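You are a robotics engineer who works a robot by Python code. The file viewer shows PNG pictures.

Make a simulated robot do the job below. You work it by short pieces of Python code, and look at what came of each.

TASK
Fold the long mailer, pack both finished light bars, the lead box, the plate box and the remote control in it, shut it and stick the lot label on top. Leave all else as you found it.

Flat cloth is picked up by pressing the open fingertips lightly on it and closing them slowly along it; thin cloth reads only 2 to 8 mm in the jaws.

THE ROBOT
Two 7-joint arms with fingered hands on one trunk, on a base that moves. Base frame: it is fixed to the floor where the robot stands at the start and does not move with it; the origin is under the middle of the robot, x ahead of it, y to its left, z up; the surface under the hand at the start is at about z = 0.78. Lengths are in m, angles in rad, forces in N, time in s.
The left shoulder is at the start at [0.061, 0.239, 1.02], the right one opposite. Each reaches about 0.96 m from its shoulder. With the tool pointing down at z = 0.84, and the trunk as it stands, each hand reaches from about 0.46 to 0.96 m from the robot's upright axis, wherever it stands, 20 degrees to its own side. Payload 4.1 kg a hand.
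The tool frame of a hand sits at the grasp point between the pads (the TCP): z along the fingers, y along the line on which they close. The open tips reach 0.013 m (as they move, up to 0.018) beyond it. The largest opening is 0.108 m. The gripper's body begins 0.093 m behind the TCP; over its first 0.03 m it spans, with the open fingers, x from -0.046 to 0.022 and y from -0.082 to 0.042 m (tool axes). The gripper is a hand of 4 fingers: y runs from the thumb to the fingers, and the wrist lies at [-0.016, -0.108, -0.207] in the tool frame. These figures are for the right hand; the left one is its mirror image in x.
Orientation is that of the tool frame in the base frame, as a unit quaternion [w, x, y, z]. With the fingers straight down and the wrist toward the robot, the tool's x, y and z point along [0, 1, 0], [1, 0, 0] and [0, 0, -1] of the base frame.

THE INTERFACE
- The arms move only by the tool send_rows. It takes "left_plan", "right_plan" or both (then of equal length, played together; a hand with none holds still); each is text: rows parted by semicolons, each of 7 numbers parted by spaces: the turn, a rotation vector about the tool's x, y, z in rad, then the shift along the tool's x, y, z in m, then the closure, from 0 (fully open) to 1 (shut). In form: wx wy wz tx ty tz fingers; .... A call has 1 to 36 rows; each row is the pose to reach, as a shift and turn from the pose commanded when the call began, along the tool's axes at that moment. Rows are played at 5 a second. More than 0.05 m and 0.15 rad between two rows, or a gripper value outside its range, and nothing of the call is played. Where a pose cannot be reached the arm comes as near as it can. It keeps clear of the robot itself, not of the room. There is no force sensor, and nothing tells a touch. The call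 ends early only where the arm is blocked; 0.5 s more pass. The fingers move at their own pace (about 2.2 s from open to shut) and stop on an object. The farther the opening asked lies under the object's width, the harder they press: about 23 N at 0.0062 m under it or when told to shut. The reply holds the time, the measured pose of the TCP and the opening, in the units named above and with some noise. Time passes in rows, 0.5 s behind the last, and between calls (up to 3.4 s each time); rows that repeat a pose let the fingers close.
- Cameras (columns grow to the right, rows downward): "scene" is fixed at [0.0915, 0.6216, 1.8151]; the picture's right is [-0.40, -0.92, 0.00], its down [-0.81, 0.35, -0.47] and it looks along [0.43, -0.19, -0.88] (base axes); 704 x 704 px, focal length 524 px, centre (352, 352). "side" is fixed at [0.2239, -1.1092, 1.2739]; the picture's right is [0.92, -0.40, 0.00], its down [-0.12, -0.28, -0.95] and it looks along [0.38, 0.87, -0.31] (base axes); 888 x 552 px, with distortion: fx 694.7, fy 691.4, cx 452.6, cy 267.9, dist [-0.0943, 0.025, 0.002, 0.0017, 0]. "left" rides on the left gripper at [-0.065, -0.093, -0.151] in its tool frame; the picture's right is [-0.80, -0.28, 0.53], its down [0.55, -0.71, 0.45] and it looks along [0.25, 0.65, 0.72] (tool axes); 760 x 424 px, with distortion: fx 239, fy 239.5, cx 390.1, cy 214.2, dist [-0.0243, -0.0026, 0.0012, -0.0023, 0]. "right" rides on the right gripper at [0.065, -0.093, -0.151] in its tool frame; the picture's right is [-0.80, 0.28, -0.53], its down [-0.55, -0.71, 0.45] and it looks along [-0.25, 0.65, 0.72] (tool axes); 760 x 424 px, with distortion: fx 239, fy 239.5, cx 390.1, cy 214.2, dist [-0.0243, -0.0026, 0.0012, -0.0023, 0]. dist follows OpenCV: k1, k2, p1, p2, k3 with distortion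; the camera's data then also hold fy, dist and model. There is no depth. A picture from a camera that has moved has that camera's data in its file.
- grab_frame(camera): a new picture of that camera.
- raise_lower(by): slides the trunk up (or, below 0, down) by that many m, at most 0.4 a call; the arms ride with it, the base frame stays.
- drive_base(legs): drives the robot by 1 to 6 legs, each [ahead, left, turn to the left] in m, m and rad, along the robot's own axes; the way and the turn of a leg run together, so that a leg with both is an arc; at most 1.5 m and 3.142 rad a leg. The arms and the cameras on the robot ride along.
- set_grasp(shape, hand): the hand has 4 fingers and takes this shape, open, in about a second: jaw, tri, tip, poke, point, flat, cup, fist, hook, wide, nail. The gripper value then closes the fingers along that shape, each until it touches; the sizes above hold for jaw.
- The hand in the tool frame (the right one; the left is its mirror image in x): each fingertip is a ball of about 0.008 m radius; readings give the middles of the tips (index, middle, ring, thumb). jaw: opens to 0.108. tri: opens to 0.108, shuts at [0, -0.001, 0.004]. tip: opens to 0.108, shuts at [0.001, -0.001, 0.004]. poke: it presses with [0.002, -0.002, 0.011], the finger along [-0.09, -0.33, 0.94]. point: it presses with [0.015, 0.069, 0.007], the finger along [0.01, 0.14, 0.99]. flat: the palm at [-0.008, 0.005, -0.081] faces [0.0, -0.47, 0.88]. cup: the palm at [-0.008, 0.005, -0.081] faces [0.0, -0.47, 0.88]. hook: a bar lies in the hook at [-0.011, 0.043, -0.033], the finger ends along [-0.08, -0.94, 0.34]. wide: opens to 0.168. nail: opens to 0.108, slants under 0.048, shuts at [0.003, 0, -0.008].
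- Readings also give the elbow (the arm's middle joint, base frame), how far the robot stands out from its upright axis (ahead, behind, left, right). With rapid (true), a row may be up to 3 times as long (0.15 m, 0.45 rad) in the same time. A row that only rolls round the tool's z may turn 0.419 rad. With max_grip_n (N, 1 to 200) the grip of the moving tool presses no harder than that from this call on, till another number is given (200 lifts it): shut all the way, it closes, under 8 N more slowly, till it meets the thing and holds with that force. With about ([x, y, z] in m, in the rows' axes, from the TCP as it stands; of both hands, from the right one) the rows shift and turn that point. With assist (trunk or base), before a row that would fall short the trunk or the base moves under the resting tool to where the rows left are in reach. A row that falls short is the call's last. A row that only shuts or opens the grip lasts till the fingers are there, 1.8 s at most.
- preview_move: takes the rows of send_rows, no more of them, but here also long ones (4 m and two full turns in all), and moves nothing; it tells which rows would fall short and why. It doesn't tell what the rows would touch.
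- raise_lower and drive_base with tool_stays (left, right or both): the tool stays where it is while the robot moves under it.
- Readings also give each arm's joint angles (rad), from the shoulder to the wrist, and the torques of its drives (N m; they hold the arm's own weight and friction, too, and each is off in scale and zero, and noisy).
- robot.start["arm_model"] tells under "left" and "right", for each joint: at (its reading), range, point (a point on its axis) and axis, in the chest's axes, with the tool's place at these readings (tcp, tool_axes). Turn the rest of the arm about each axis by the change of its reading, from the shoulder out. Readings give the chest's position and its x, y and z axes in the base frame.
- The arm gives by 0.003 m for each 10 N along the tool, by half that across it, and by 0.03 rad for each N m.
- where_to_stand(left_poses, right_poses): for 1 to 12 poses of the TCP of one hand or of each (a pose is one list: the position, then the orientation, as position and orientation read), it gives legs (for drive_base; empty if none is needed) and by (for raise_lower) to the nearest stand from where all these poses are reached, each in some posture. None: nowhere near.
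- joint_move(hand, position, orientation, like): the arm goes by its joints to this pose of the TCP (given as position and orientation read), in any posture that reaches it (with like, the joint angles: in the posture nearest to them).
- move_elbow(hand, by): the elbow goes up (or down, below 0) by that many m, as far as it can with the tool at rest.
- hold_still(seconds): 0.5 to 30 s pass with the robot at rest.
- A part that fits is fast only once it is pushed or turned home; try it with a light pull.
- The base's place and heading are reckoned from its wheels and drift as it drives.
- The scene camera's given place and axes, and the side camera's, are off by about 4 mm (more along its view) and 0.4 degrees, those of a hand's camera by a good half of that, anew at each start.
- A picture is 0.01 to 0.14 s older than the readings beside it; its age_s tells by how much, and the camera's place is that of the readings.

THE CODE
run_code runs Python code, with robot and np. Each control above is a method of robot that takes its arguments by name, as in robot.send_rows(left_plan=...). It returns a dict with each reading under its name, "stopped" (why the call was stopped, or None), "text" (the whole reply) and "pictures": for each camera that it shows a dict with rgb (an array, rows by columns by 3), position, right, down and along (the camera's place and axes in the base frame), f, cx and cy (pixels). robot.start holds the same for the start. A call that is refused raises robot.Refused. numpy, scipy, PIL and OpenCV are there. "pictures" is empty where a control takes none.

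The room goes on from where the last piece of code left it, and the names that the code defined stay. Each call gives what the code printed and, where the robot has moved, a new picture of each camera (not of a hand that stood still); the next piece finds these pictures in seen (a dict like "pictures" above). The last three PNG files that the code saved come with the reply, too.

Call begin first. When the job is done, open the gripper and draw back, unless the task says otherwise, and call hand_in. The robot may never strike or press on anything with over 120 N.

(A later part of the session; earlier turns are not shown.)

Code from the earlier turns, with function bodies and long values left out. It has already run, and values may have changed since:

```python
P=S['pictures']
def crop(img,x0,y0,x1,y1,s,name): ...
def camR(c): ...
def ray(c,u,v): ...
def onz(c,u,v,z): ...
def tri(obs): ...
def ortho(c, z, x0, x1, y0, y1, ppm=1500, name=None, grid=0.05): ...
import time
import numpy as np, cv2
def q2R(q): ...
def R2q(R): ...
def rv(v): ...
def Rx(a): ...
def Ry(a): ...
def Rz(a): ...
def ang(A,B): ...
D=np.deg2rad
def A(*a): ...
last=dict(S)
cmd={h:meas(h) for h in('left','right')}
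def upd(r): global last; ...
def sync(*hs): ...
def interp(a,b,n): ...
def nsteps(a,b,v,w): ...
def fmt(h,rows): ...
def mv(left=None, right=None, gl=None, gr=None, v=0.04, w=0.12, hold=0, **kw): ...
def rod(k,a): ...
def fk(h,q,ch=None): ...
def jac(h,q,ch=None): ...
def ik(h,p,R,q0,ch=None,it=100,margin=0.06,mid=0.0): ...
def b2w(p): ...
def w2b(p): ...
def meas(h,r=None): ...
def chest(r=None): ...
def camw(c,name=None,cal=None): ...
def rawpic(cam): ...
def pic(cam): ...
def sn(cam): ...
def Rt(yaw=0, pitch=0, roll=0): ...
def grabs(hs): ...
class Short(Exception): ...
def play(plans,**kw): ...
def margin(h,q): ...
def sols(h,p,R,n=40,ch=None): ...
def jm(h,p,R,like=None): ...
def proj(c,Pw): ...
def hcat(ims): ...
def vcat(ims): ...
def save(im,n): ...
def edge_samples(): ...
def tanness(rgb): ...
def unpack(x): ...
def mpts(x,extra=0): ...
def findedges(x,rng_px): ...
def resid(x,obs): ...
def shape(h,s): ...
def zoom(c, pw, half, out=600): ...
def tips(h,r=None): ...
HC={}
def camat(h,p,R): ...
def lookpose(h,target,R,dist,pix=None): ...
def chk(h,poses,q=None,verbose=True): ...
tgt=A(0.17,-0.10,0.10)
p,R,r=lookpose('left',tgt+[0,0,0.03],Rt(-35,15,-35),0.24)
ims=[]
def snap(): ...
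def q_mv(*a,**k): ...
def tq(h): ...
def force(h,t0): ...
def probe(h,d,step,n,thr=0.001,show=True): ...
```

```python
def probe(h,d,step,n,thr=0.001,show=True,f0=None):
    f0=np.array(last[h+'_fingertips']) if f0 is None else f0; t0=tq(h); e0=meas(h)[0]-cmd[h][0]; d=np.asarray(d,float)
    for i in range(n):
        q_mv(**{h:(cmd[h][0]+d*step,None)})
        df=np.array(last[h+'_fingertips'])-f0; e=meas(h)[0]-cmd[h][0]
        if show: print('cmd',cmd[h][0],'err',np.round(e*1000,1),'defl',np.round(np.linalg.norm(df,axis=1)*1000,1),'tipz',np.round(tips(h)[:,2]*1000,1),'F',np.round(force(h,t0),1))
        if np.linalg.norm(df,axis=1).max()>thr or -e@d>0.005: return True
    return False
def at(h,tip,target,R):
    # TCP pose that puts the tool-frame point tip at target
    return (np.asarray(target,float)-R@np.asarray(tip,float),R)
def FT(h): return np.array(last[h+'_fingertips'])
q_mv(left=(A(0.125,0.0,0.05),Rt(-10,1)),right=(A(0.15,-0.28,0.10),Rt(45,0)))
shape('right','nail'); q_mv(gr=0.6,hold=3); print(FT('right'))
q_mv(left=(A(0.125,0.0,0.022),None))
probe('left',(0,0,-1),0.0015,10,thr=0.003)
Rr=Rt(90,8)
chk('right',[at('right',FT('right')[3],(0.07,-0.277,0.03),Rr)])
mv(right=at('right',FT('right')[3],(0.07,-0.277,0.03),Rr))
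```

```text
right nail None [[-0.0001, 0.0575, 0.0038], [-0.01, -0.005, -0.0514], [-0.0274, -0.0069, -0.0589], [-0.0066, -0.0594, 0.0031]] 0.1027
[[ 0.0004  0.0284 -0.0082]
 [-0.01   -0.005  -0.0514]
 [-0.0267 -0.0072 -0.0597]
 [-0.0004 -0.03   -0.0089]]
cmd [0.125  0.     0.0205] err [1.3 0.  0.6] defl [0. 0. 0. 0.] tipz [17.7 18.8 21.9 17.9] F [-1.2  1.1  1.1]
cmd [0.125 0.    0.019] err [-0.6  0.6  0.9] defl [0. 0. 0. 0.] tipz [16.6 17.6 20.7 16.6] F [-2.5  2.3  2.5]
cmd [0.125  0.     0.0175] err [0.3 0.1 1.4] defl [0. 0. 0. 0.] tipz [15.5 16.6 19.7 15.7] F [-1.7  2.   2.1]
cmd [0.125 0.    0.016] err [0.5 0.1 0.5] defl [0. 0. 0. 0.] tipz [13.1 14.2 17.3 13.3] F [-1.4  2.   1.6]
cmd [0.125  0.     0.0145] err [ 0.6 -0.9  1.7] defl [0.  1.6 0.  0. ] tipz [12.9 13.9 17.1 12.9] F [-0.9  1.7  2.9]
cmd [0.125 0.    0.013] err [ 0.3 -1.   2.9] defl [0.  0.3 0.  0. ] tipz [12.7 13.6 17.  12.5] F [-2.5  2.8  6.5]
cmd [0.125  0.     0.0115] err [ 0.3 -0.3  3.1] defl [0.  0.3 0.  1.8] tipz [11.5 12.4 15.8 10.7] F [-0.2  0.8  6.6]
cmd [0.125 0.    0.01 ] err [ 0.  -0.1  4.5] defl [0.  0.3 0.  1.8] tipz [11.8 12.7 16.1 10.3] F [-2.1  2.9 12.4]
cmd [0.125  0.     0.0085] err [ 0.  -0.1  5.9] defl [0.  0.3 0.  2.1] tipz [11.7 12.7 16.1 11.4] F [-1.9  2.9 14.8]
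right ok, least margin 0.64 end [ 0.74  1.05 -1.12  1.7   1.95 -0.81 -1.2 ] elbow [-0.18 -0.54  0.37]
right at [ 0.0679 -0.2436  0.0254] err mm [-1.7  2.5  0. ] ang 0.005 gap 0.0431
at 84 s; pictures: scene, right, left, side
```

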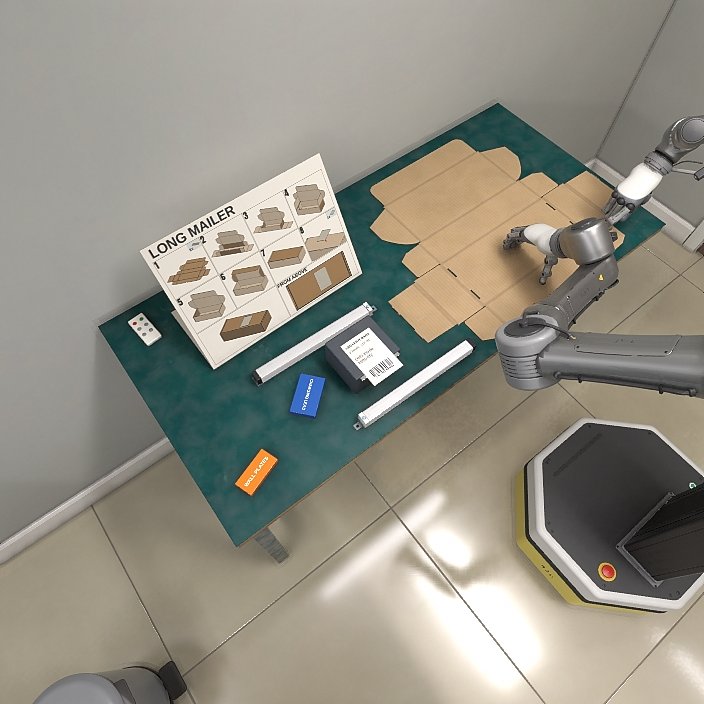

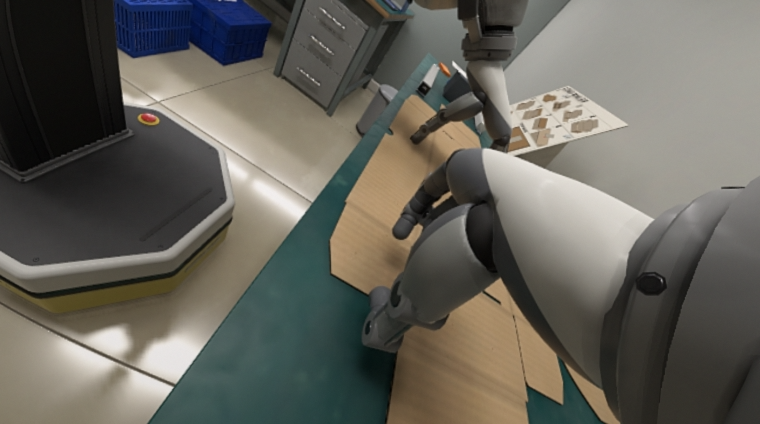

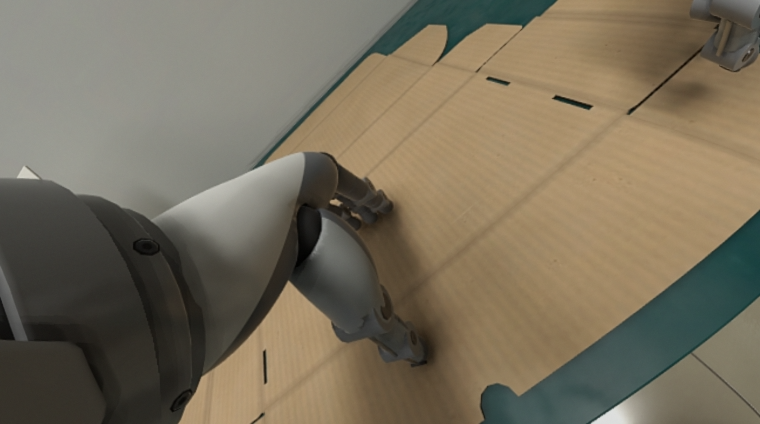

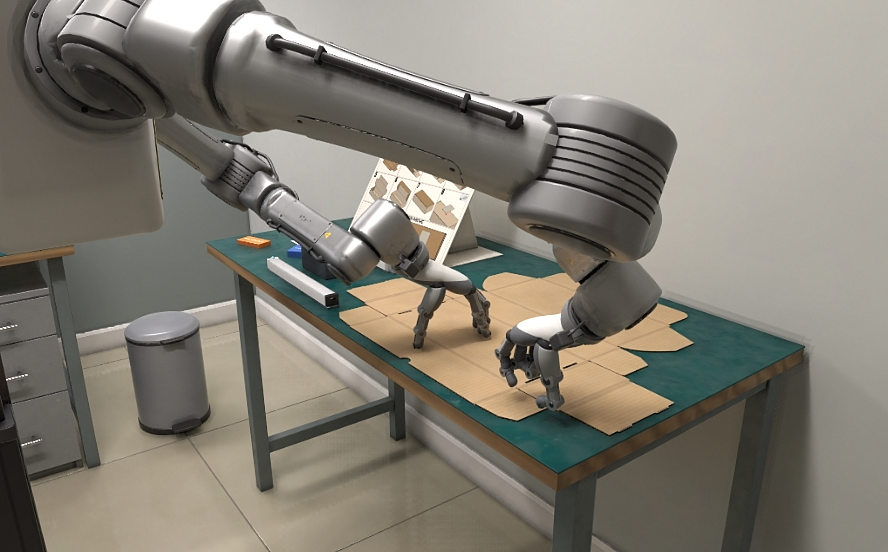

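```python
Rr=Rt(90,3); TH0=FT('right').copy()
q_mv(right=at('right',TH0[3],(0.07,-0.277,0.017),Rr))
probe('right',(0,0,-1),0.001,12,thr=0.0012)
ims=[]
def snap2(pt,half=0.04,cams=('side','right'),out=400):
    return [zoom(pic(c),pt,half,out)['rgb'] for c in cams]
ims.append(snap2((0.07,-0.26,0.01)))
for k in range(2):
    probe('right',(0,1,0),0.003,3,thr=0.008,f0=TH0)
    ims.append(snap2((0.07,-0.26,0.01)))
save(hcat([vcat(i) for i in ims]),'a.png')
```

```text
cmd [ 0.0696 -0.2466  0.0087] err [-0.9  2.6  0.7] defl [0. 0. 0. 0.] tipz [19.5 60.5 68.7 16.6] F [ 1.1 -0.2 -2. ]
cmd [ 0.0696 -0.2466  0.0077] err [-1.1  1.9  1.1] defl [0. 0. 0. 0.] tipz [18.9 59.9 68.1 16. ] F [-0.6 -0.7  0.1]
cmd [ 0.0696 -0.2466  0.0067] err [-1.2  0.3  0. ] defl [0. 0. 0. 0.] tipz [16.8 57.8 66.  13.9] F [-0.7  0.7 -1.8]
cmd [ 0.0696 -0.2466  0.0057] err [0.1 0.2 0.4] defl [0. 0. 0. 0.] tipz [16.2 57.2 65.4 13.3] F [-0.3 -0.2 -1.5]
cmd [ 0.0696 -0.2466  0.0047] err [-0.6  0.1  0.8] defl [0. 0. 0. 0.] tipz [15.6 56.6 64.8 12.7] F [-0.   0.5 -1.3]
cmd [ 0.0696 -0.2466  0.0037] err [-1.6  1.1  1.2] defl [0. 0. 0. 0.] tipz [15.  56.  64.2 12.1] F [-0.1 -0.5  0.7]
cmd [ 0.0696 -0.2466  0.0027] err [-1.6  1.2  2. ] defl [0. 0. 0. 0.] tipz [14.7 55.8 64.  11.9] F [-0.8  0.3  3.3]
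cmd [ 0.0696 -0.2466  0.0017] err [-1.4  1.5  3.1] defl [0. 0. 0. 0.] tipz [14.9 55.8 64.  11.9] F [-0.2  0.9  4. ]
cmd [ 0.0696 -0.2466  0.0007] err [-1.5  1.5  3.2] defl [1.1 0.  0.  0.4] tipz [13.9 54.9 63.1 10.9] F [-1.1 -0.3  8.5]
cmd [ 0.0696 -0.2466 -0.0003] err [-1.5  1.2  4. ] defl [1.1 0.  0.  1.4] tipz [13.7 54.7 63.  10.2] F [-1.1  1.5  9.3]
cmd [ 0.0696 -0.2436 -0.0003] err [-1.4 -0.1  4.7] defl [1.5 0.  0.  1.4] tipz [14.6 55.4 63.6 10.9] F [ 1.2 -2.8 -1.5]
cmd [ 0.0696 -0.2406 -0.0003] err [-0.9 -0.9  3.8] defl [1.9 0.  0.  1.7] tipz [13.5 54.6 62.8 10.8] F [ 0.3 -5.1 -1.2]
cmd [ 0.0696 -0.2376 -0.0003] err [-0.7  0.   5.2] defl [1.2 0.  0.  1.7] tipz [14.8 56.  64.3 12.2] F [ 1.3 -5.7  0.6]
cmd [ 0.0696 -0.2346 -0.0003] err [ 1.1 -0.6  4.7] defl [2.1 0.  0.  1.8] tipz [13.3 55.5 63.7 10.4] F [ 0.2  1.8 -2. ]
cmd [ 0.0696 -0.2316 -0.0003] err [ 0.1 -1.3  5.6] defl [1.7 0.  0.  2.3] tipz [14.  56.3 64.5 12.7] F [ 1.4  0.1 -2.4]
cmd [ 0.0696 -0.2286 -0.0003] err [-0.1 -3.2  5.3] defl [1.6 0.  0.  3. ] tipz [14.1 56.1 64.3 11.8] F [ 2.2 -4.2 -0.2]
at 95 s; pictures: scene, right, side, a.png
```

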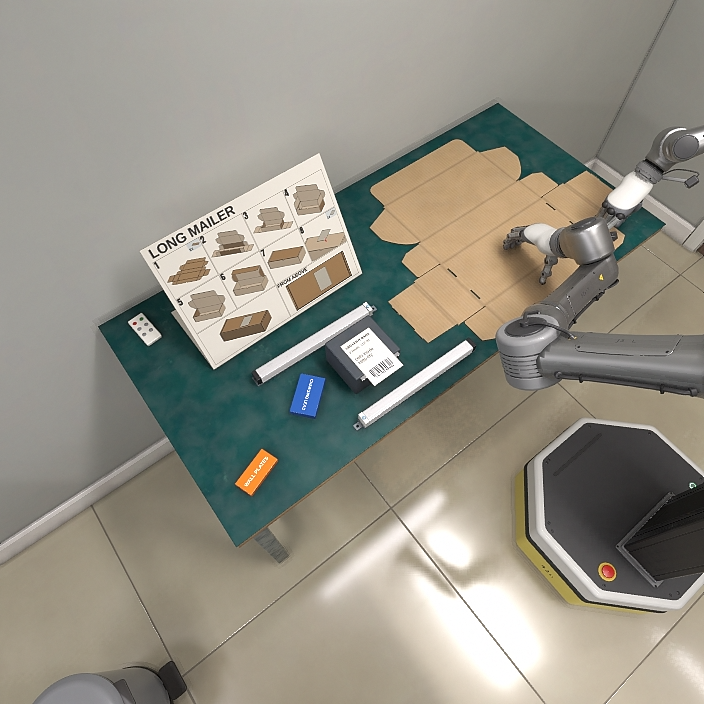

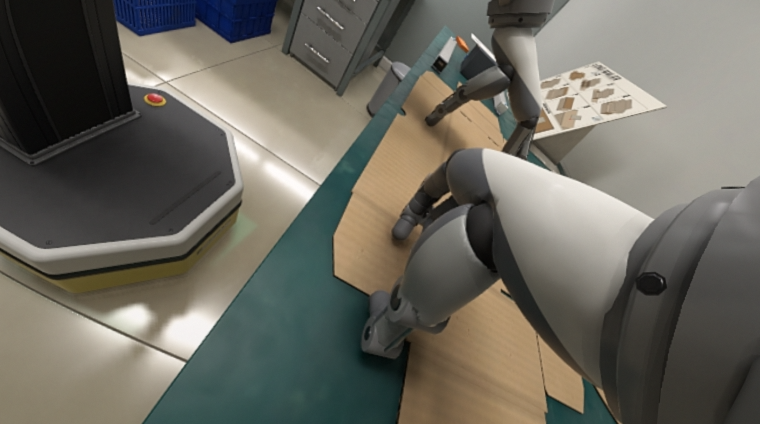

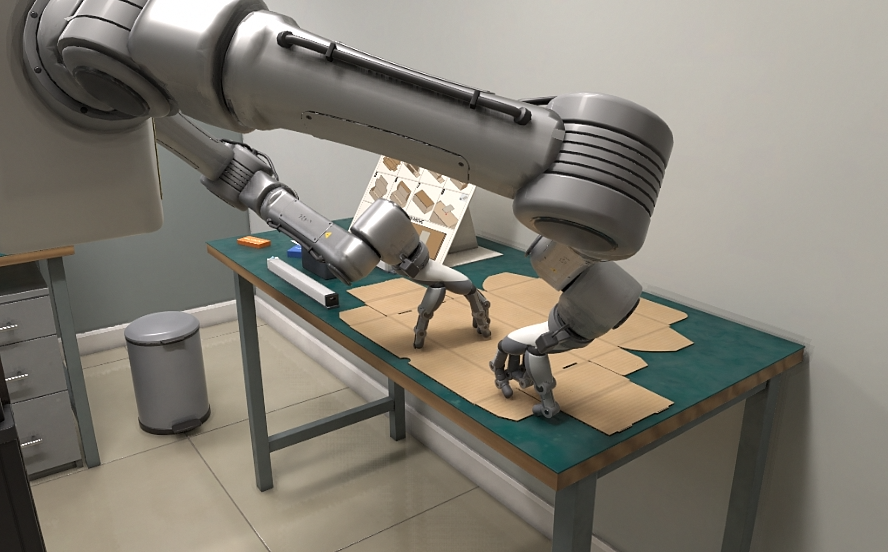

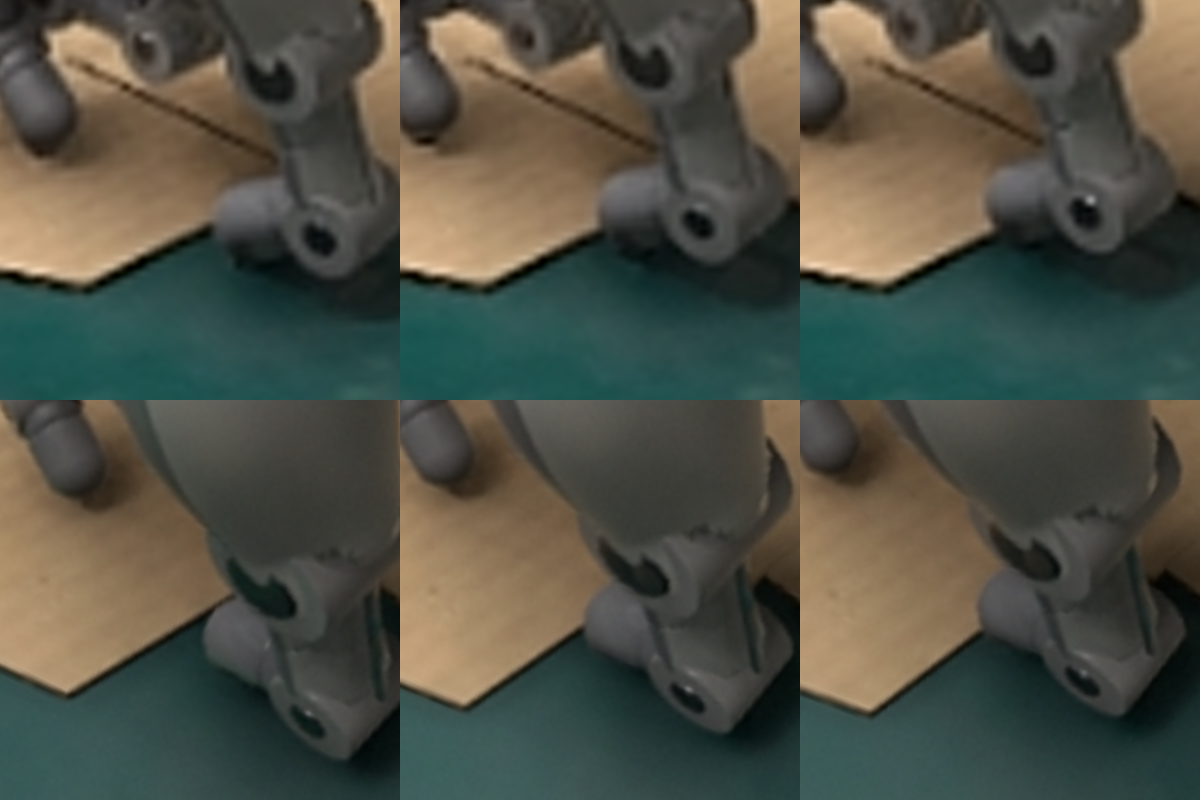

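```python
t=cmd['right'][0]+cmd['right'][1]@TH0[3]; print(t,tips('right'))
Rr=Rt(90,10)
q_mv(right=at('right',TH0[3],t+[0,0.002,0.002],Rr)); print(tips('right'),FT('right')-TH0)
ims=[snap2((0.07,-0.255,0.015))]
for dz,dy in((0.008,0.003),(0.016,0.005)):
    q_mv(right=at('right',TH0[3],t+[0,dy,dz],Rr),v=0.003); print(tips('right')[[0,3]],(FT('right')-TH0)[[0,3]])
    ims.append(snap2((0.07,-0.255,0.015)))
save(hcat([vcat(i) for i in ims]),'a.png')
```

```text
[ 0.07  -0.259  0.007] [[ 0.0688 -0.2044  0.0141]
 [ 0.0793 -0.2398  0.0561]
 [ 0.096  -0.2426  0.0643]
 [ 0.0709 -0.265   0.0118]]
[[ 0.0658 -0.2213  0.0223]
 [ 0.0789 -0.2445  0.0597]
 [ 0.0963 -0.2487  0.0662]
 [ 0.0699 -0.2586  0.0114]] [[ 0.0027 -0.0175 -0.0054]
 [ 0.0002  0.0002 -0.0032]
 [-0.0005 -0.0005 -0.002 ]
 [-0.0005  0.0031 -0.0005]]
[[ 0.0687 -0.2004  0.0221]
 [ 0.0695 -0.259   0.0129]] [[-0.0013 -0.0002  0.0019]
 [-0.0012 -0.0003  0.0013]]
[[ 0.0703 -0.1984  0.0312]
 [ 0.0719 -0.2596  0.0236]] [[-0.0013 -0.0002  0.0019]
 [-0.0022 -0.0026 -0.0005]]
at 100 s; pictures: scene, right, side, a.png
```

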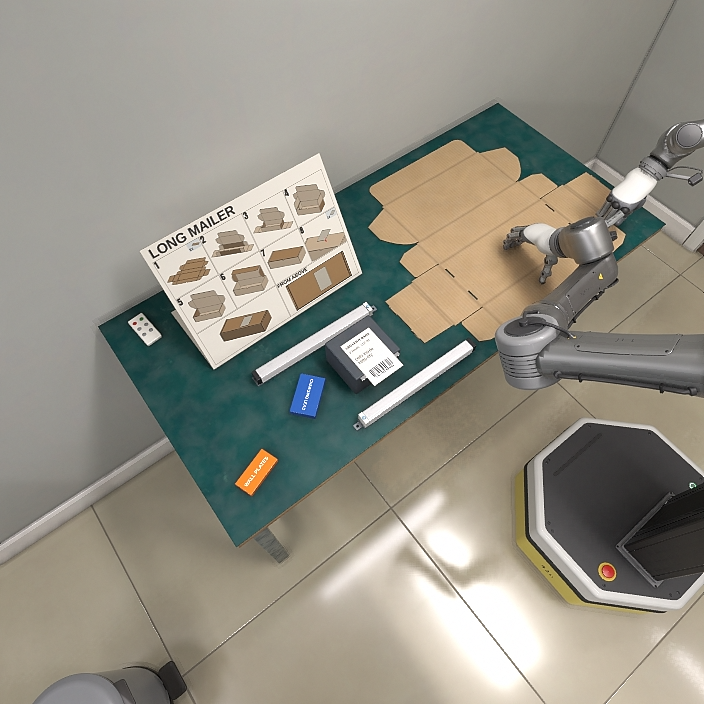

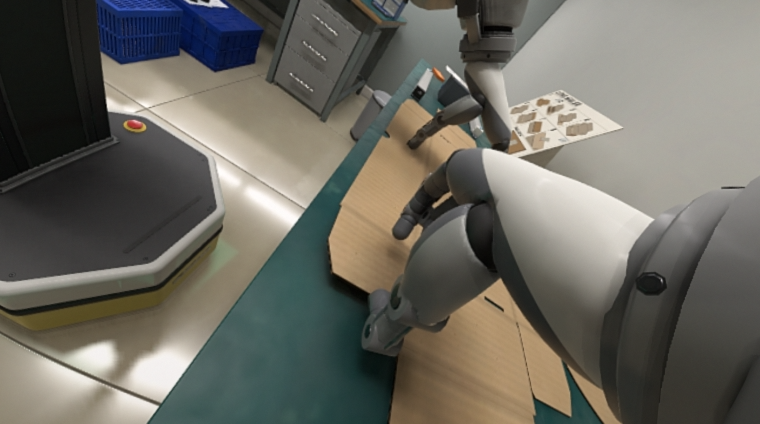

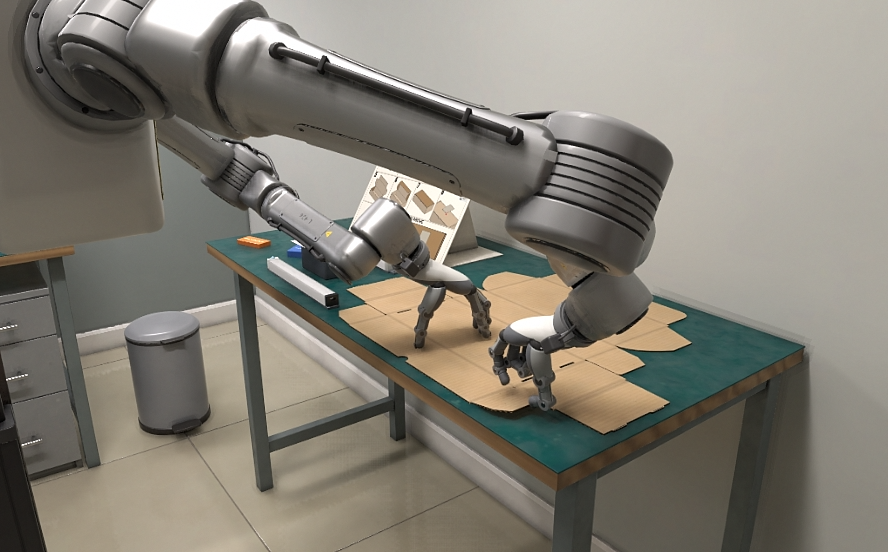

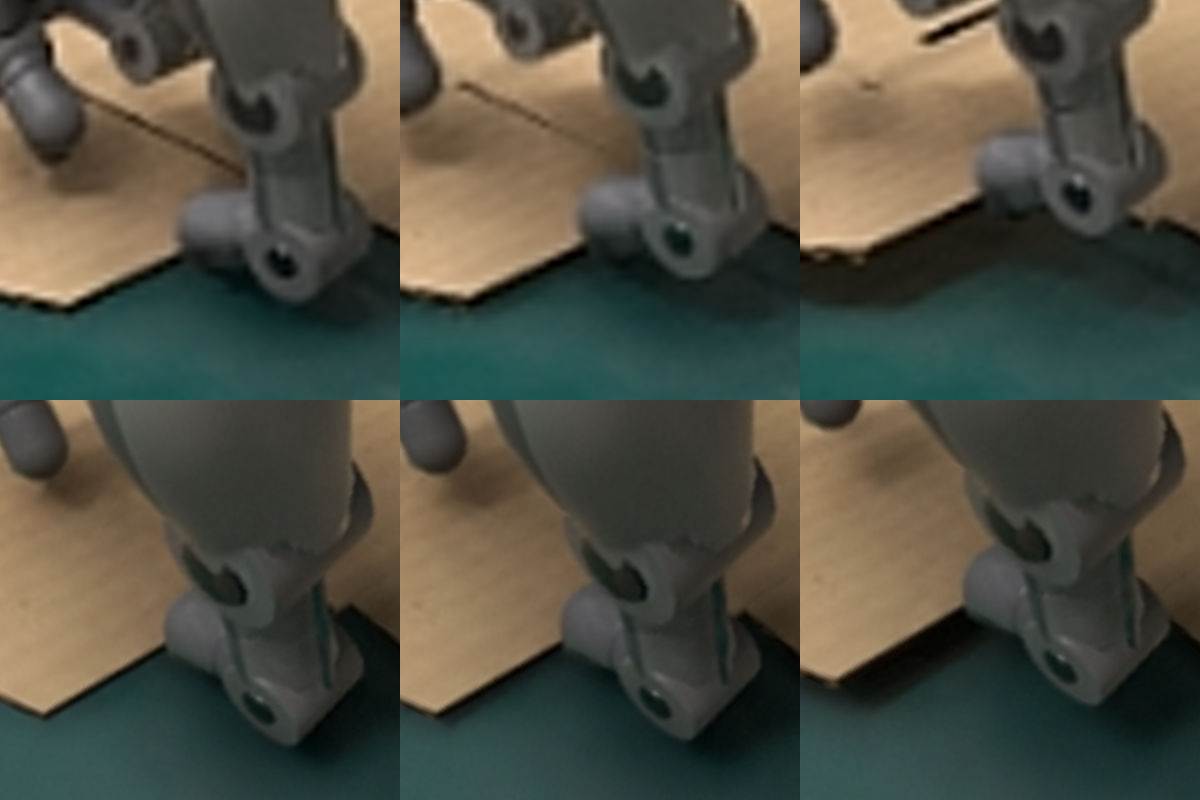

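```python
# hinge model. every panel: parent, hinge point, hinge axis (positive = fold up/in), outline in flat coordinates
def mir(pts): return [(x,-y) for x,y in pts]
HW=0.076; HL=0.1845
PAN={'base':(None,None,None,[(-HW,-HL),(HW,-HL),(HW,HL),(-HW,HL)]),
 'front':('base',(-HW,0),(0,1,0),[(-HW,-0.18),(-HW,0.18),(-0.159,0.18),(-0.159,0.011),(-0.149,0),(-0.159,-0.011),(-0.159,-0.18)]),
 'back':('base',(HW,0),(0,-1,0),[(HW,-0.18),(HW,0.18),(0.159,0.18),(0.159,-0.18)]),
 'lid':('back',(0.159,0),(0,-1,0),[(0.159,-0.171),(0.159,0.171),(0.309,0.171),(0.309,-0.171)]),
 'tuck':('lid',(0.309,0),(0,-1,0),[(0.309,-0.167),(0.309,0.167),(0.367,0.167),(0.381,0.161),(0.387,0.147),(0.387,-0.147),(0.381,-0.161),(0.367,-0.167)])}
for s,n in((1,'L'),(-1,'R')):
    f=(lambda p:p) if s==1 else mir
    PAN['fe'+n]=('front',(0,s*0.18),(s,0,0),f([(-0.0785,0.18),(-0.0795,0.252),(-0.141,0.252),(-0.1538,0.228),(-0.157,0.18)]))
    PAN['be'+n]=('back',(0,s*0.18),(s,0,0),f([(0.0785,0.18),(0.0795,0.252),(0.141,0.252),(0.1538,0.228),(0.157,0.18)]))
    PAN['side'+n]=('base',(0,s*HL),(s,0,0),f([(-0.078,HL),(-0.078,0.267),(0.078,0.267),(0.078,HL)]))
    PAN['rim'+n]=('side'+n,(0,s*0.267),(s,0,0),f([(-0.0745,0.267),(-0.0745,0.274),(0.0745,0.274),(0.0745,0.267)]))
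    PAN['in'+n]=('rim'+n,(0,s*0.274),(s,0,0),f([(-0.0745,0.274),(-0.071,0.354),(0.071,0.354),(0.0745,0.274)]))
    PAN['dust'+n]=('lid',(0,s*0.171),(s,0,0),f([(0.161,0.171),(0.166,0.189),(0.178,0.207),(0.197,0.226),(0.225,0.246),(0.277,0.246),(0.303,0.171)]))
ST=dict(x=0.18,y=-0.004,z=0.0038,yaw=0.,**{k:0. for k in PAN if k!='base'})
def frames(st):
    F={'base':(Rz(D(st['yaw'])),A(st['x'],st['y'],st['z']))}
    for k,(par,hp,ax,_) in PAN.items():
        if par is None: continue
        R0,t0=F[par]; Rh=rod(A(*ax),D(st[k])); h=A(*hp,0)
        F[k]=(R0@Rh,t0+R0@(h-Rh@h))
    return F
def bp(k,X,Y,Z=0,st=None,**ch):
    R,t=frames({**(st or ST),**ch})[k]; return R@A(X,Y,Z)+t
def outline(k,st,step=0.006,F=None):
    R,t=(F or frames(st))[k]; p=np.array(PAN[k][3]); out=[]
    for a,b in zip(p,np.roll(p,-1,0)):
        n=max(1,int(np.linalg.norm(b-a)/step)); out+=[a+(b-a)*i/n for i in range(n)]
    out=np.array(out); return np.c_[out,np.zeros(len(out))]@R.T+t
def overlay(c,st=None,keys=None):
    st=st or ST; im=c['rgb'].copy(); F=frames(st)
    for k in keys or PAN:
        for u in proj(c,outline(k,st,F=F)):
            if 0<=u[0]<im.shape[1] and 0<=u[1]<im.shape[0]: cv2.circle(im,(int(round(u[0])),int(round(u[1]))),1,(255,0,0),-1)
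    return im
def look(pt,half=0.1,cams=('scene','side','left','right'),out=450,ov=True,name='a.png',cols=4):
    global Z
    Z={c:zoom(pic(c),pt,half,out) for c in cams}
    ims=[overlay(Z[c]) if ov else Z[c]['rgb'] for c in cams]
    save(vcat([hcat(ims[i:i+cols]) for i in range(0,len(ims),cols)]),name)
hy=-0.184; path=[]
for a in(15,22,30,37,45):
    nail=A(0.07,hy-0.071*np.cos(D(a)),0.003+0.071*np.sin(D(a)))
    path.append(at('right',TH0[3],nail+[0,0.000,0.008],Rt(90,10)))
q_mv(right=path,v=0.005); ST['feR']=45
print(tips('right')[[0,3]],(FT('right')-TH0)[[0,3]])
look((0.07,-0.22,0.03),0.07,('side','right'),name='a.png')
q_mv(right=(cmd['right'][0]+[0,-0.05,0.0],None),v=0.01,hold=3)
look((0.07,-0.22,0.03),0.07,('side','right'),name='b.png')
```

```text
[[ 0.0705 -0.1796  0.072 ]
 [ 0.0714 -0.2346  0.0662]] [[-0.0013 -0.0002  0.0019]
 [-0.0013  0.0038 -0.0011]]
at 105 s; pictures: scene, right, side, a.png, b.png
```

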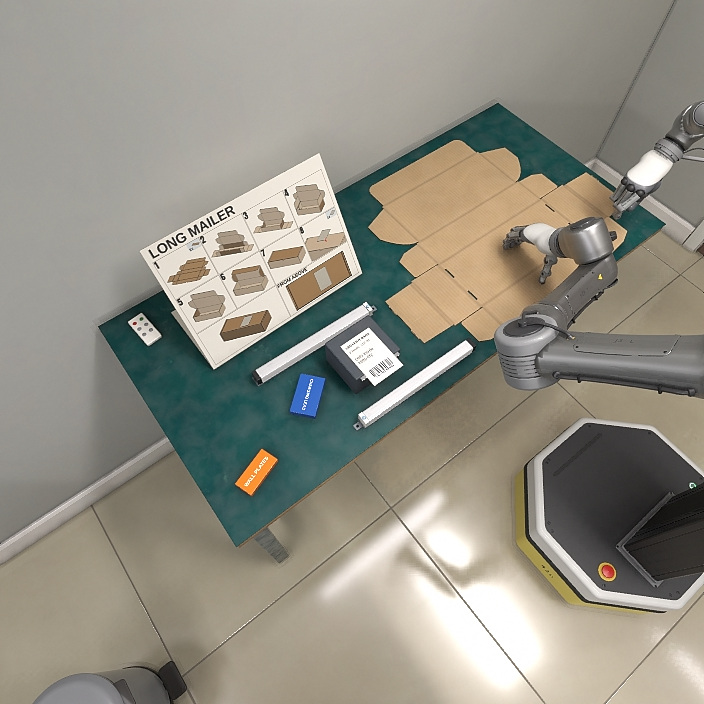

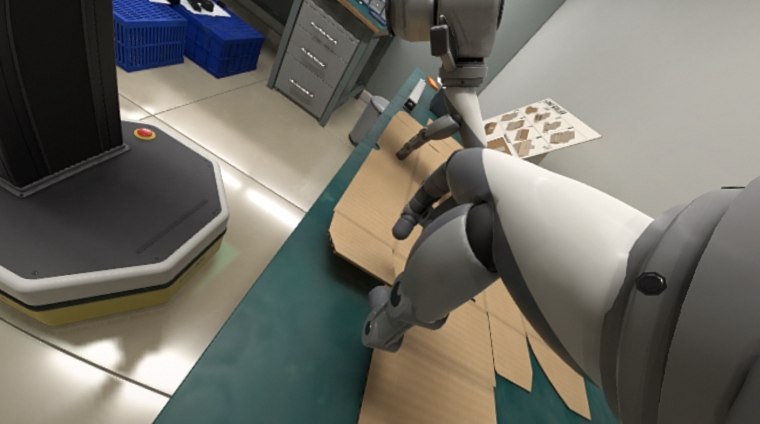

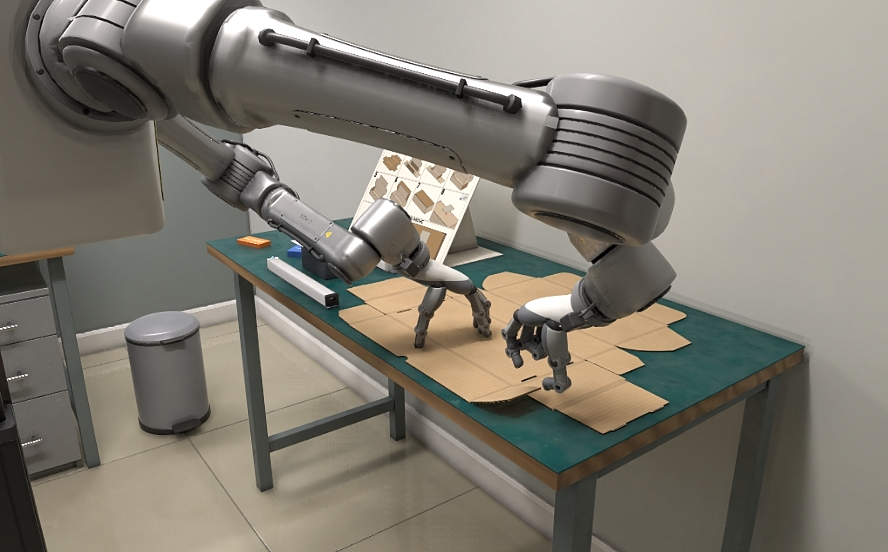

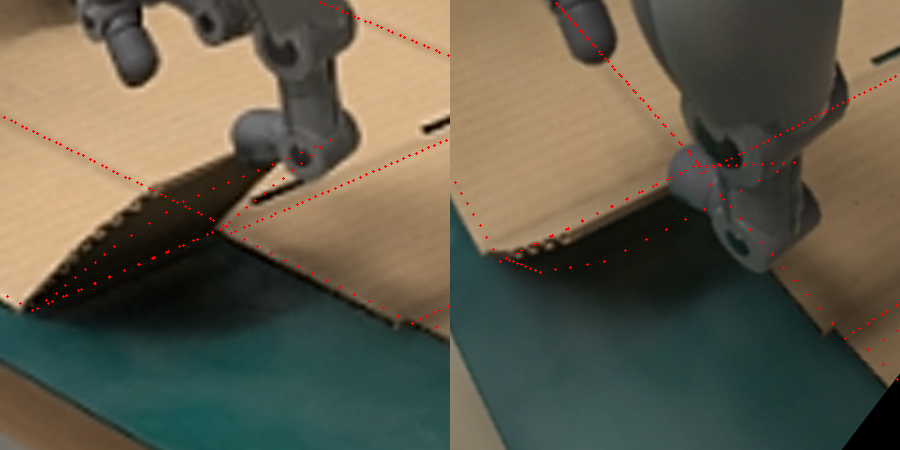

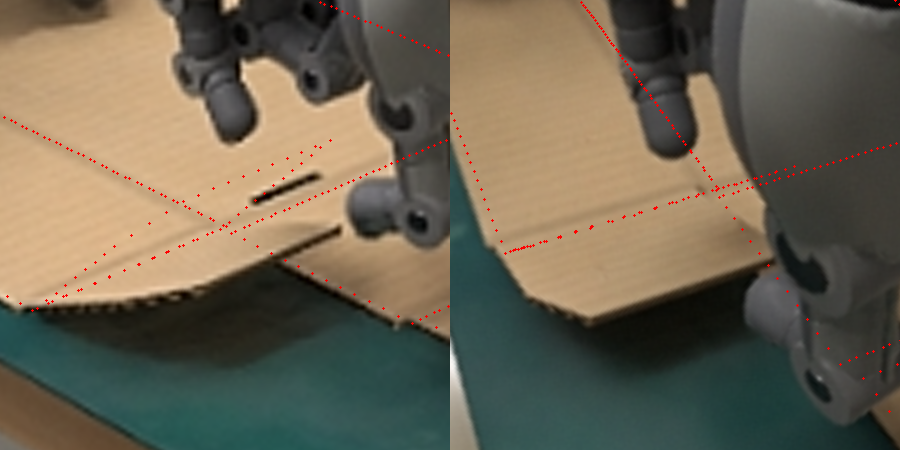

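```python
from scipy.optimize import minimize
FREE={}
for k in PAN:
    p=np.array(PAN[k][3]); pts=[];tg=[]
    for a,b in zip(p,np.roll(p,-1,0)):
        m=(a+b)/2; isfold=False
        for k2,(par,hp,ax,_) in PAN.items():
            if par is not None and (k2==k or par==k):
                i=0 if ax[0]==0 else 1
                if abs(a[i]-hp[i])<1e-4 and abs(b[i]-hp[i])<1e-4: isfold=k2
        n=max(1,int(np.linalg.norm(b-a)/0.005))
        for i in range(n): pts.append(a+(b-a)*(i+.5)/n); tg.append((*((b-a)/np.linalg.norm(b-a)),0.35 if isfold else 1.))
    FREE[k]=(np.c_[np.array(pts),np.zeros(len(pts))],np.array(tg))
def grads(c,sig):
    f=cv2.GaussianBlur(np.log(c['rgb'].astype(np.float32)+25),(0,0),sig)
    return cv2.Sobel(f,-1,1,0,ksize=3)/8*sig,cv2.Sobel(f,-1,0,1,ksize=3)/8*sig
def desc(k): return [k]+[d for c in PAN if PAN[c][0]==k for d in desc(c)]
def score(st,keys,cs,G):
    F=frames(st); Pw=np.vstack([FREE[k][0]@F[k][0].T+F[k][1] for k in keys]); T=np.vstack([np.c_[FREE[k][1][:,:2],np.zeros(len(FREE[k][1]))]@F[k][0].T for k in keys]); w=np.concatenate([FREE[k][1][:,2] for k in keys])
    tot=0
    for c,(gx,gy) in zip(cs,G):
        u=proj(c,Pw); t=proj(c,Pw+T*0.001)-u; t/=np.linalg.norm(t,axis=1)[:,None]+1e-9
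        ux=u[:,:1].astype(np.float32); uy=u[:,1:].astype(np.float32)
        from scipy.ndimage import map_coordinates as mc
        a=np.stack([mc(gx[...,i],[u[:,1],u[:,0]],order=1) for i in(0,2)],1); b=np.stack([mc(gy[...,i],[u[:,1],u[:,0]],order=1) for i in(0,2)],1)
        gn=np.abs(-t[:,1:]*a+t[:,:1]*b).max(1); gt=np.abs(t[:,:1]*a+t[:,1:]*b).max(1)
        tot+=(w*np.sqrt(np.clip(gn-1.5*gt,0,0.3))).sum()
    return tot
def fit(params,cams=('scene','side','left','right'),rng=20,keys=None,cs=None):
    cs=cs or [pic(c) for c in cams]
    pose=[p for p in params if p in('x','y','yaw','z')]; angs=[p for p in params if p not in pose]
    SC=dict(x=0.001,y=0.001,z=0.001,yaw=0.3)
    def nm(ps,ks,G,st0):
        sc=np.array([SC.get(p,1.) for p in ps]); x0=np.array([ST[p] for p in ps])
        r=minimize(lambda d:-score({**ST,**dict(zip(ps,x0+d*sc))},ks,cs,G),np.zeros(len(ps)),method='Nelder-Mead',options=dict(initial_simplex=np.vstack([np.zeros(len(ps)),np.eye(len(ps))*st0]),xatol=0.1,fatol=0.01,maxfev=60*len(ps)))
        ST.update({p:float(v) for p,v in zip(ps,x0+r.x*sc)})
    for sig in(3,1.0):
        G=[grads(c,sig) for c in cs]
        if pose: nm(pose,keys or list(PAN),G,sig*1.5)
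    for a in angs:
        c0=ST[a]; g=np.arange(c0-rng,c0+rng+.1,1.); sc=[score({**ST,a:v},[k for k in desc(a) if keys is None or k in keys or k==a],cs,G) for v in g]
        ST[a]=float(g[np.argmax(sc)])
    if pose and angs: nm(pose,keys or list(PAN),G,1.)
    print({p:round(ST[p],4 if p in 'xyz' else 1) for p in params})
ST['feR']=25
t=time.time(); fit(['x','y','yaw','feR']); print(time.time()-t)
look((0.07,-0.2,0.02),0.09)
```

```text
{'x': 0.1783, 'y': -0.0015, 'yaw': -0.6, 'feR': 23.0}
3.0716772079467773
at 105 s; pictures: a.png
```

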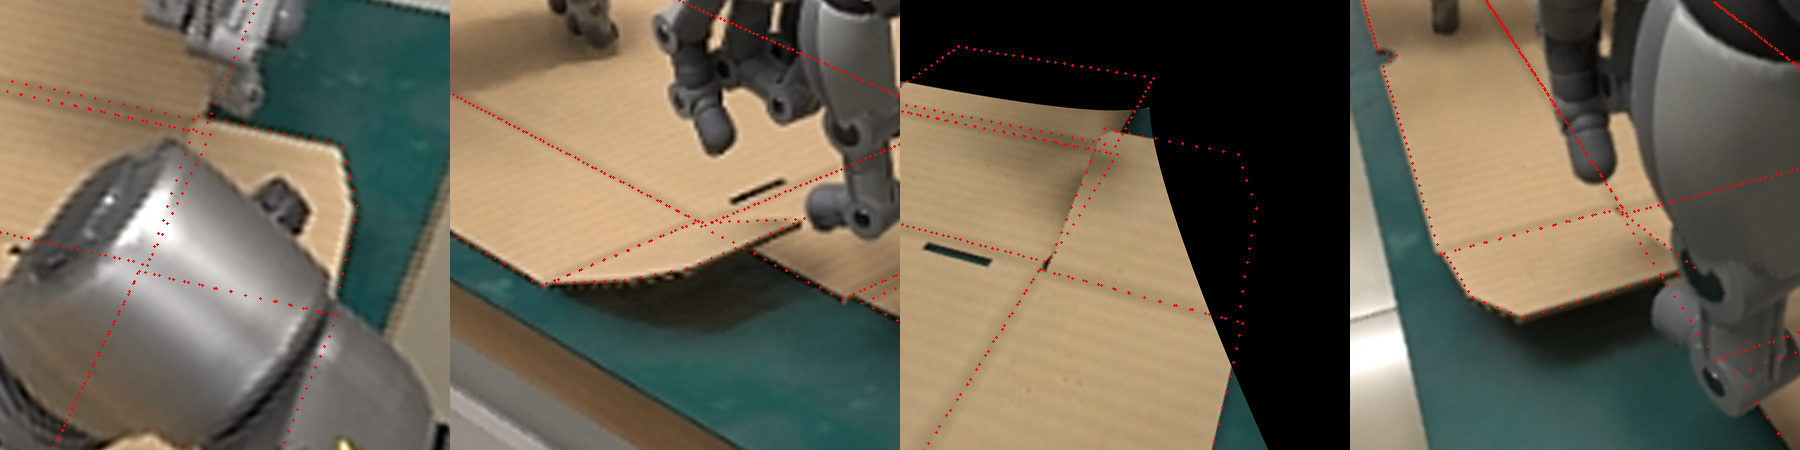

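```python
c=camw(P['scene'],'scene')
for nme,uv in (('NR',(664,224)),('FR',(498,103)),('NL',(236,546)),('FL',(98,326))): print(nme,onz(c,*uv,0.002))
q_mv(right=[(cmd['right'][0]+[0,0,0.06],None),(A(0.10,-0.42,0.15),Rt(45,10))])
shape('right','jaw')
print(cmd['left'][0],meas('left')[0])
p=cmd['left'][0].copy(); p[2]=0.0095
q_mv(left=(p,None))
mv(left=[(p+[0,-0.10,0],None),(p+[-0.045,-0.10,0],None)],v=0.008)
ST['x']-=0.045; ST['y']-=0.10
fit(['x','y','yaw','feR'])
look((0.15,-0.1,0.02),0.42,('scene','side'),out=650)
```

```text
NR [-0.0005 -0.3709  0.002 ]
FR [ 0.6022 -0.3755  0.002 ]
NL [0.002  0.9201 0.002 ]
FL [0.6086 0.918  0.002 ]
right jaw None [[0.0082, 0.06, 0.0034], [-0.0101, 0.0574, 0.0043], [-0.0283, 0.0573, 0.0006], [-0.007, -0.0597, 0.0018]] 0.1034
[0.125  0.     0.0085] [ 0.1261 -0.0008  0.0157]
left at [ 0.0833 -0.0999  0.0168] err mm [3.3 0.1 7.3] ang 0.011 gap 0.1002
{'x': 0.1748, 'y': -0.1041, 'yaw': -0.7, 'feR': 11.0}
at 115 s; pictures: scene, right, left, side, a.png
```

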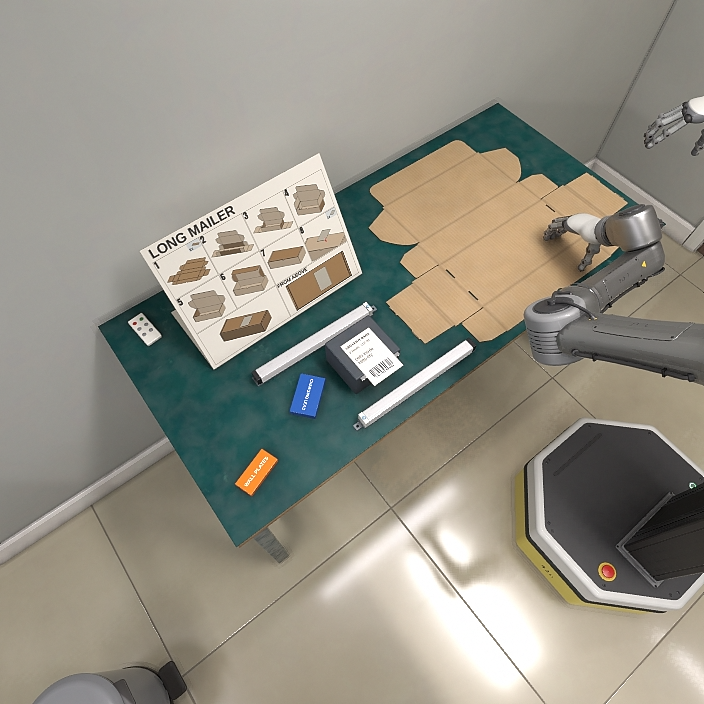

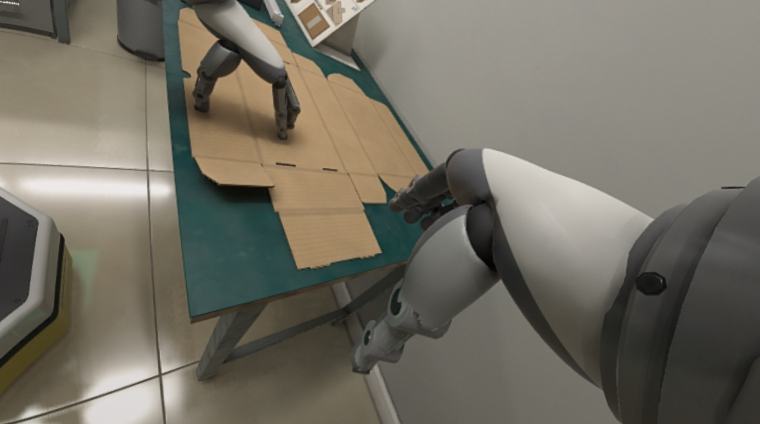

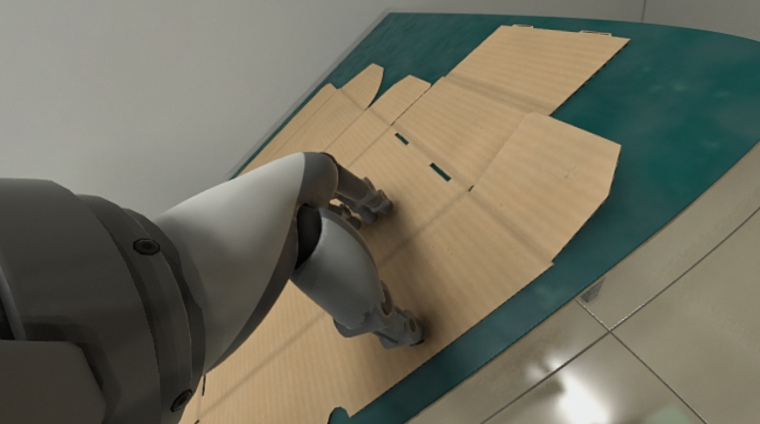

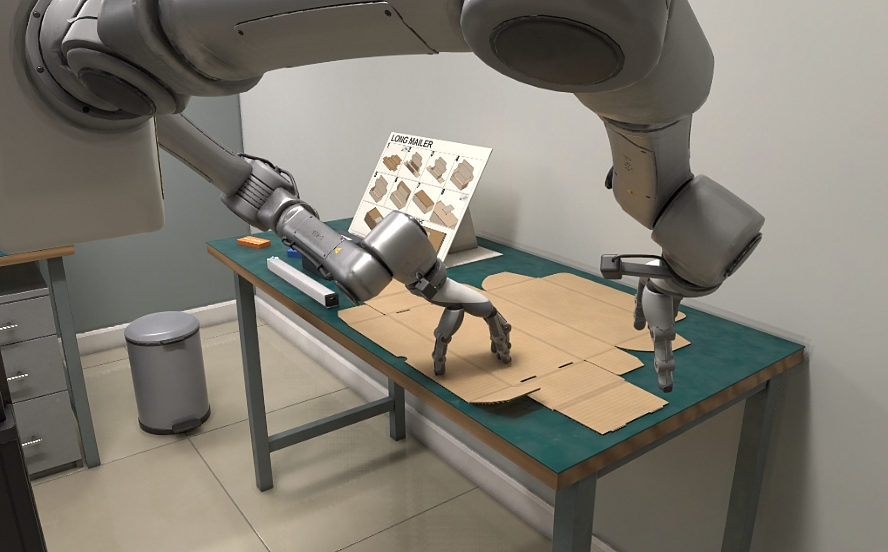

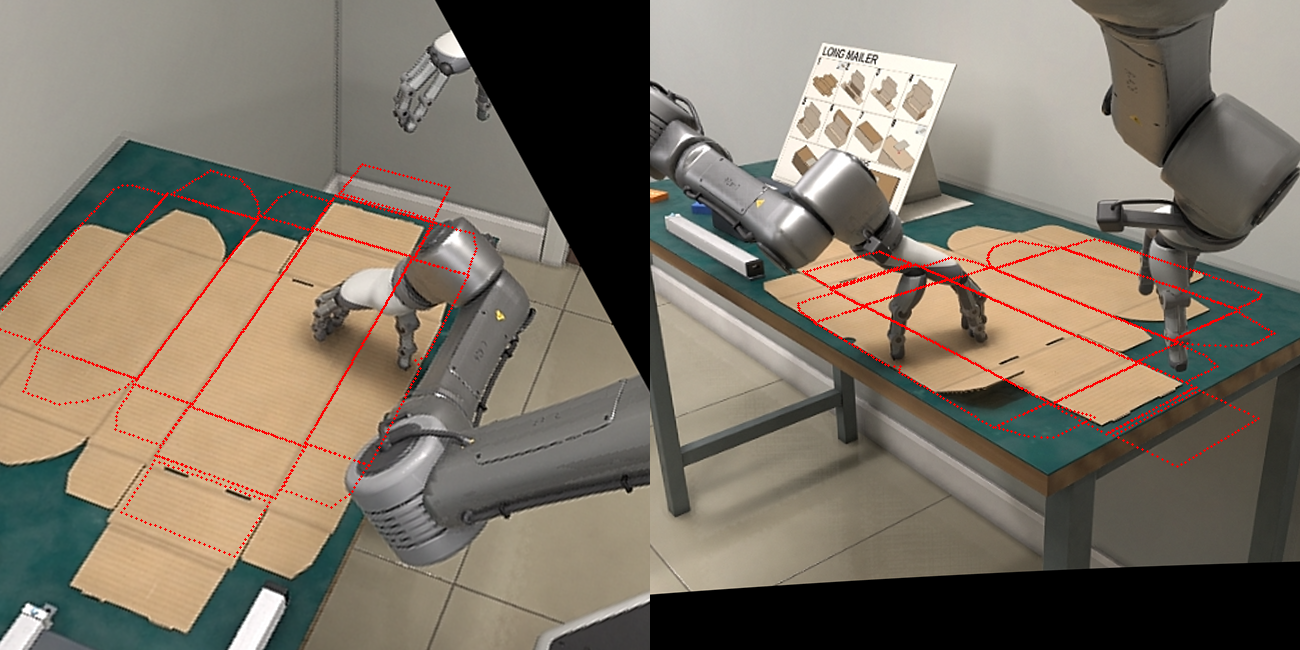

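```python
ST.update(x=0.178,y=-0.0015,yaw=-0.6,feR=23)
q_mv(left=(cmd['left'][0]+[0,0,0.04],None))
RL=Rt(-85,1)
chk('left',[(A(0.21,0.11,0.05),RL)])
q_mv(left=(A(0.21,0.11,0.05),RL))
fit(['x','y','yaw','feR'])
q_mv(left=(A(0.21,0.11,0.018),RL)); mv(left=(A(0.21,0.11,0.010),RL),v=0.003)
print(last['left_joint angles'])
shape('right','nail'); q_mv(gr=0.6,hold=3); NT=FT('right').copy(); print(NT)
Rr=Rt(10,9)
e=bp('front',-0.159,-0.07); print(e)
chk('right',[at('right',NT[3],e+[-0.012,0,0.08],Rr),at('right',NT[3],e+[-0.012,0,0.02],Rr)])
mv(right=[at('right',NT[3],e+[-0.012,0,0.08],Rr),at('right',NT[3],e+[-0.012,0,0.018],Rr)])
look(e,0.05,('side','right','left'))
```

```text
left ok, least margin 0.72 end [ 1.1   0.71 -1.33  1.31  1.9  -0.79 -0.95] elbow [-0.05  0.39  0.39]
{'x': 0.1799, 'y': -0.0015, 'yaw': -0.7, 'feR': 22.0}
left at [0.2124 0.1091 0.016 ] err mm [ 2.4 -0.9  6. ] ang 0.01 gap 0.1075
[1.141, 0.661, -1.466, 1.218, 2.053, -0.705, -1.066]
right nail None [[0.0008, 0.0608, 0.0032], [-0.01, -0.0035, -0.0459], [-0.0278, -0.008, -0.0564], [-0.0078, -0.0617, 0.002]] 0.1053
[[-0.0003  0.0287 -0.0082]
 [-0.0096 -0.004  -0.0508]
 [-0.0271 -0.0073 -0.0603]
 [-0.0014 -0.03   -0.0086]]
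[ 0.0201 -0.0695  0.0038]
right ok, least margin 0.28 end [ 0.37  0.51 -1.16  1.98 -0.21 -1.29  1.21] elbow [-0.25 -0.4   0.17]
right at [ 0.0362 -0.0614  0.0156] err mm [-2.1  1.4 -2.4] ang 0.004 gap 0.0425
at 131 s; pictures: scene, right, left, side, a.png
```

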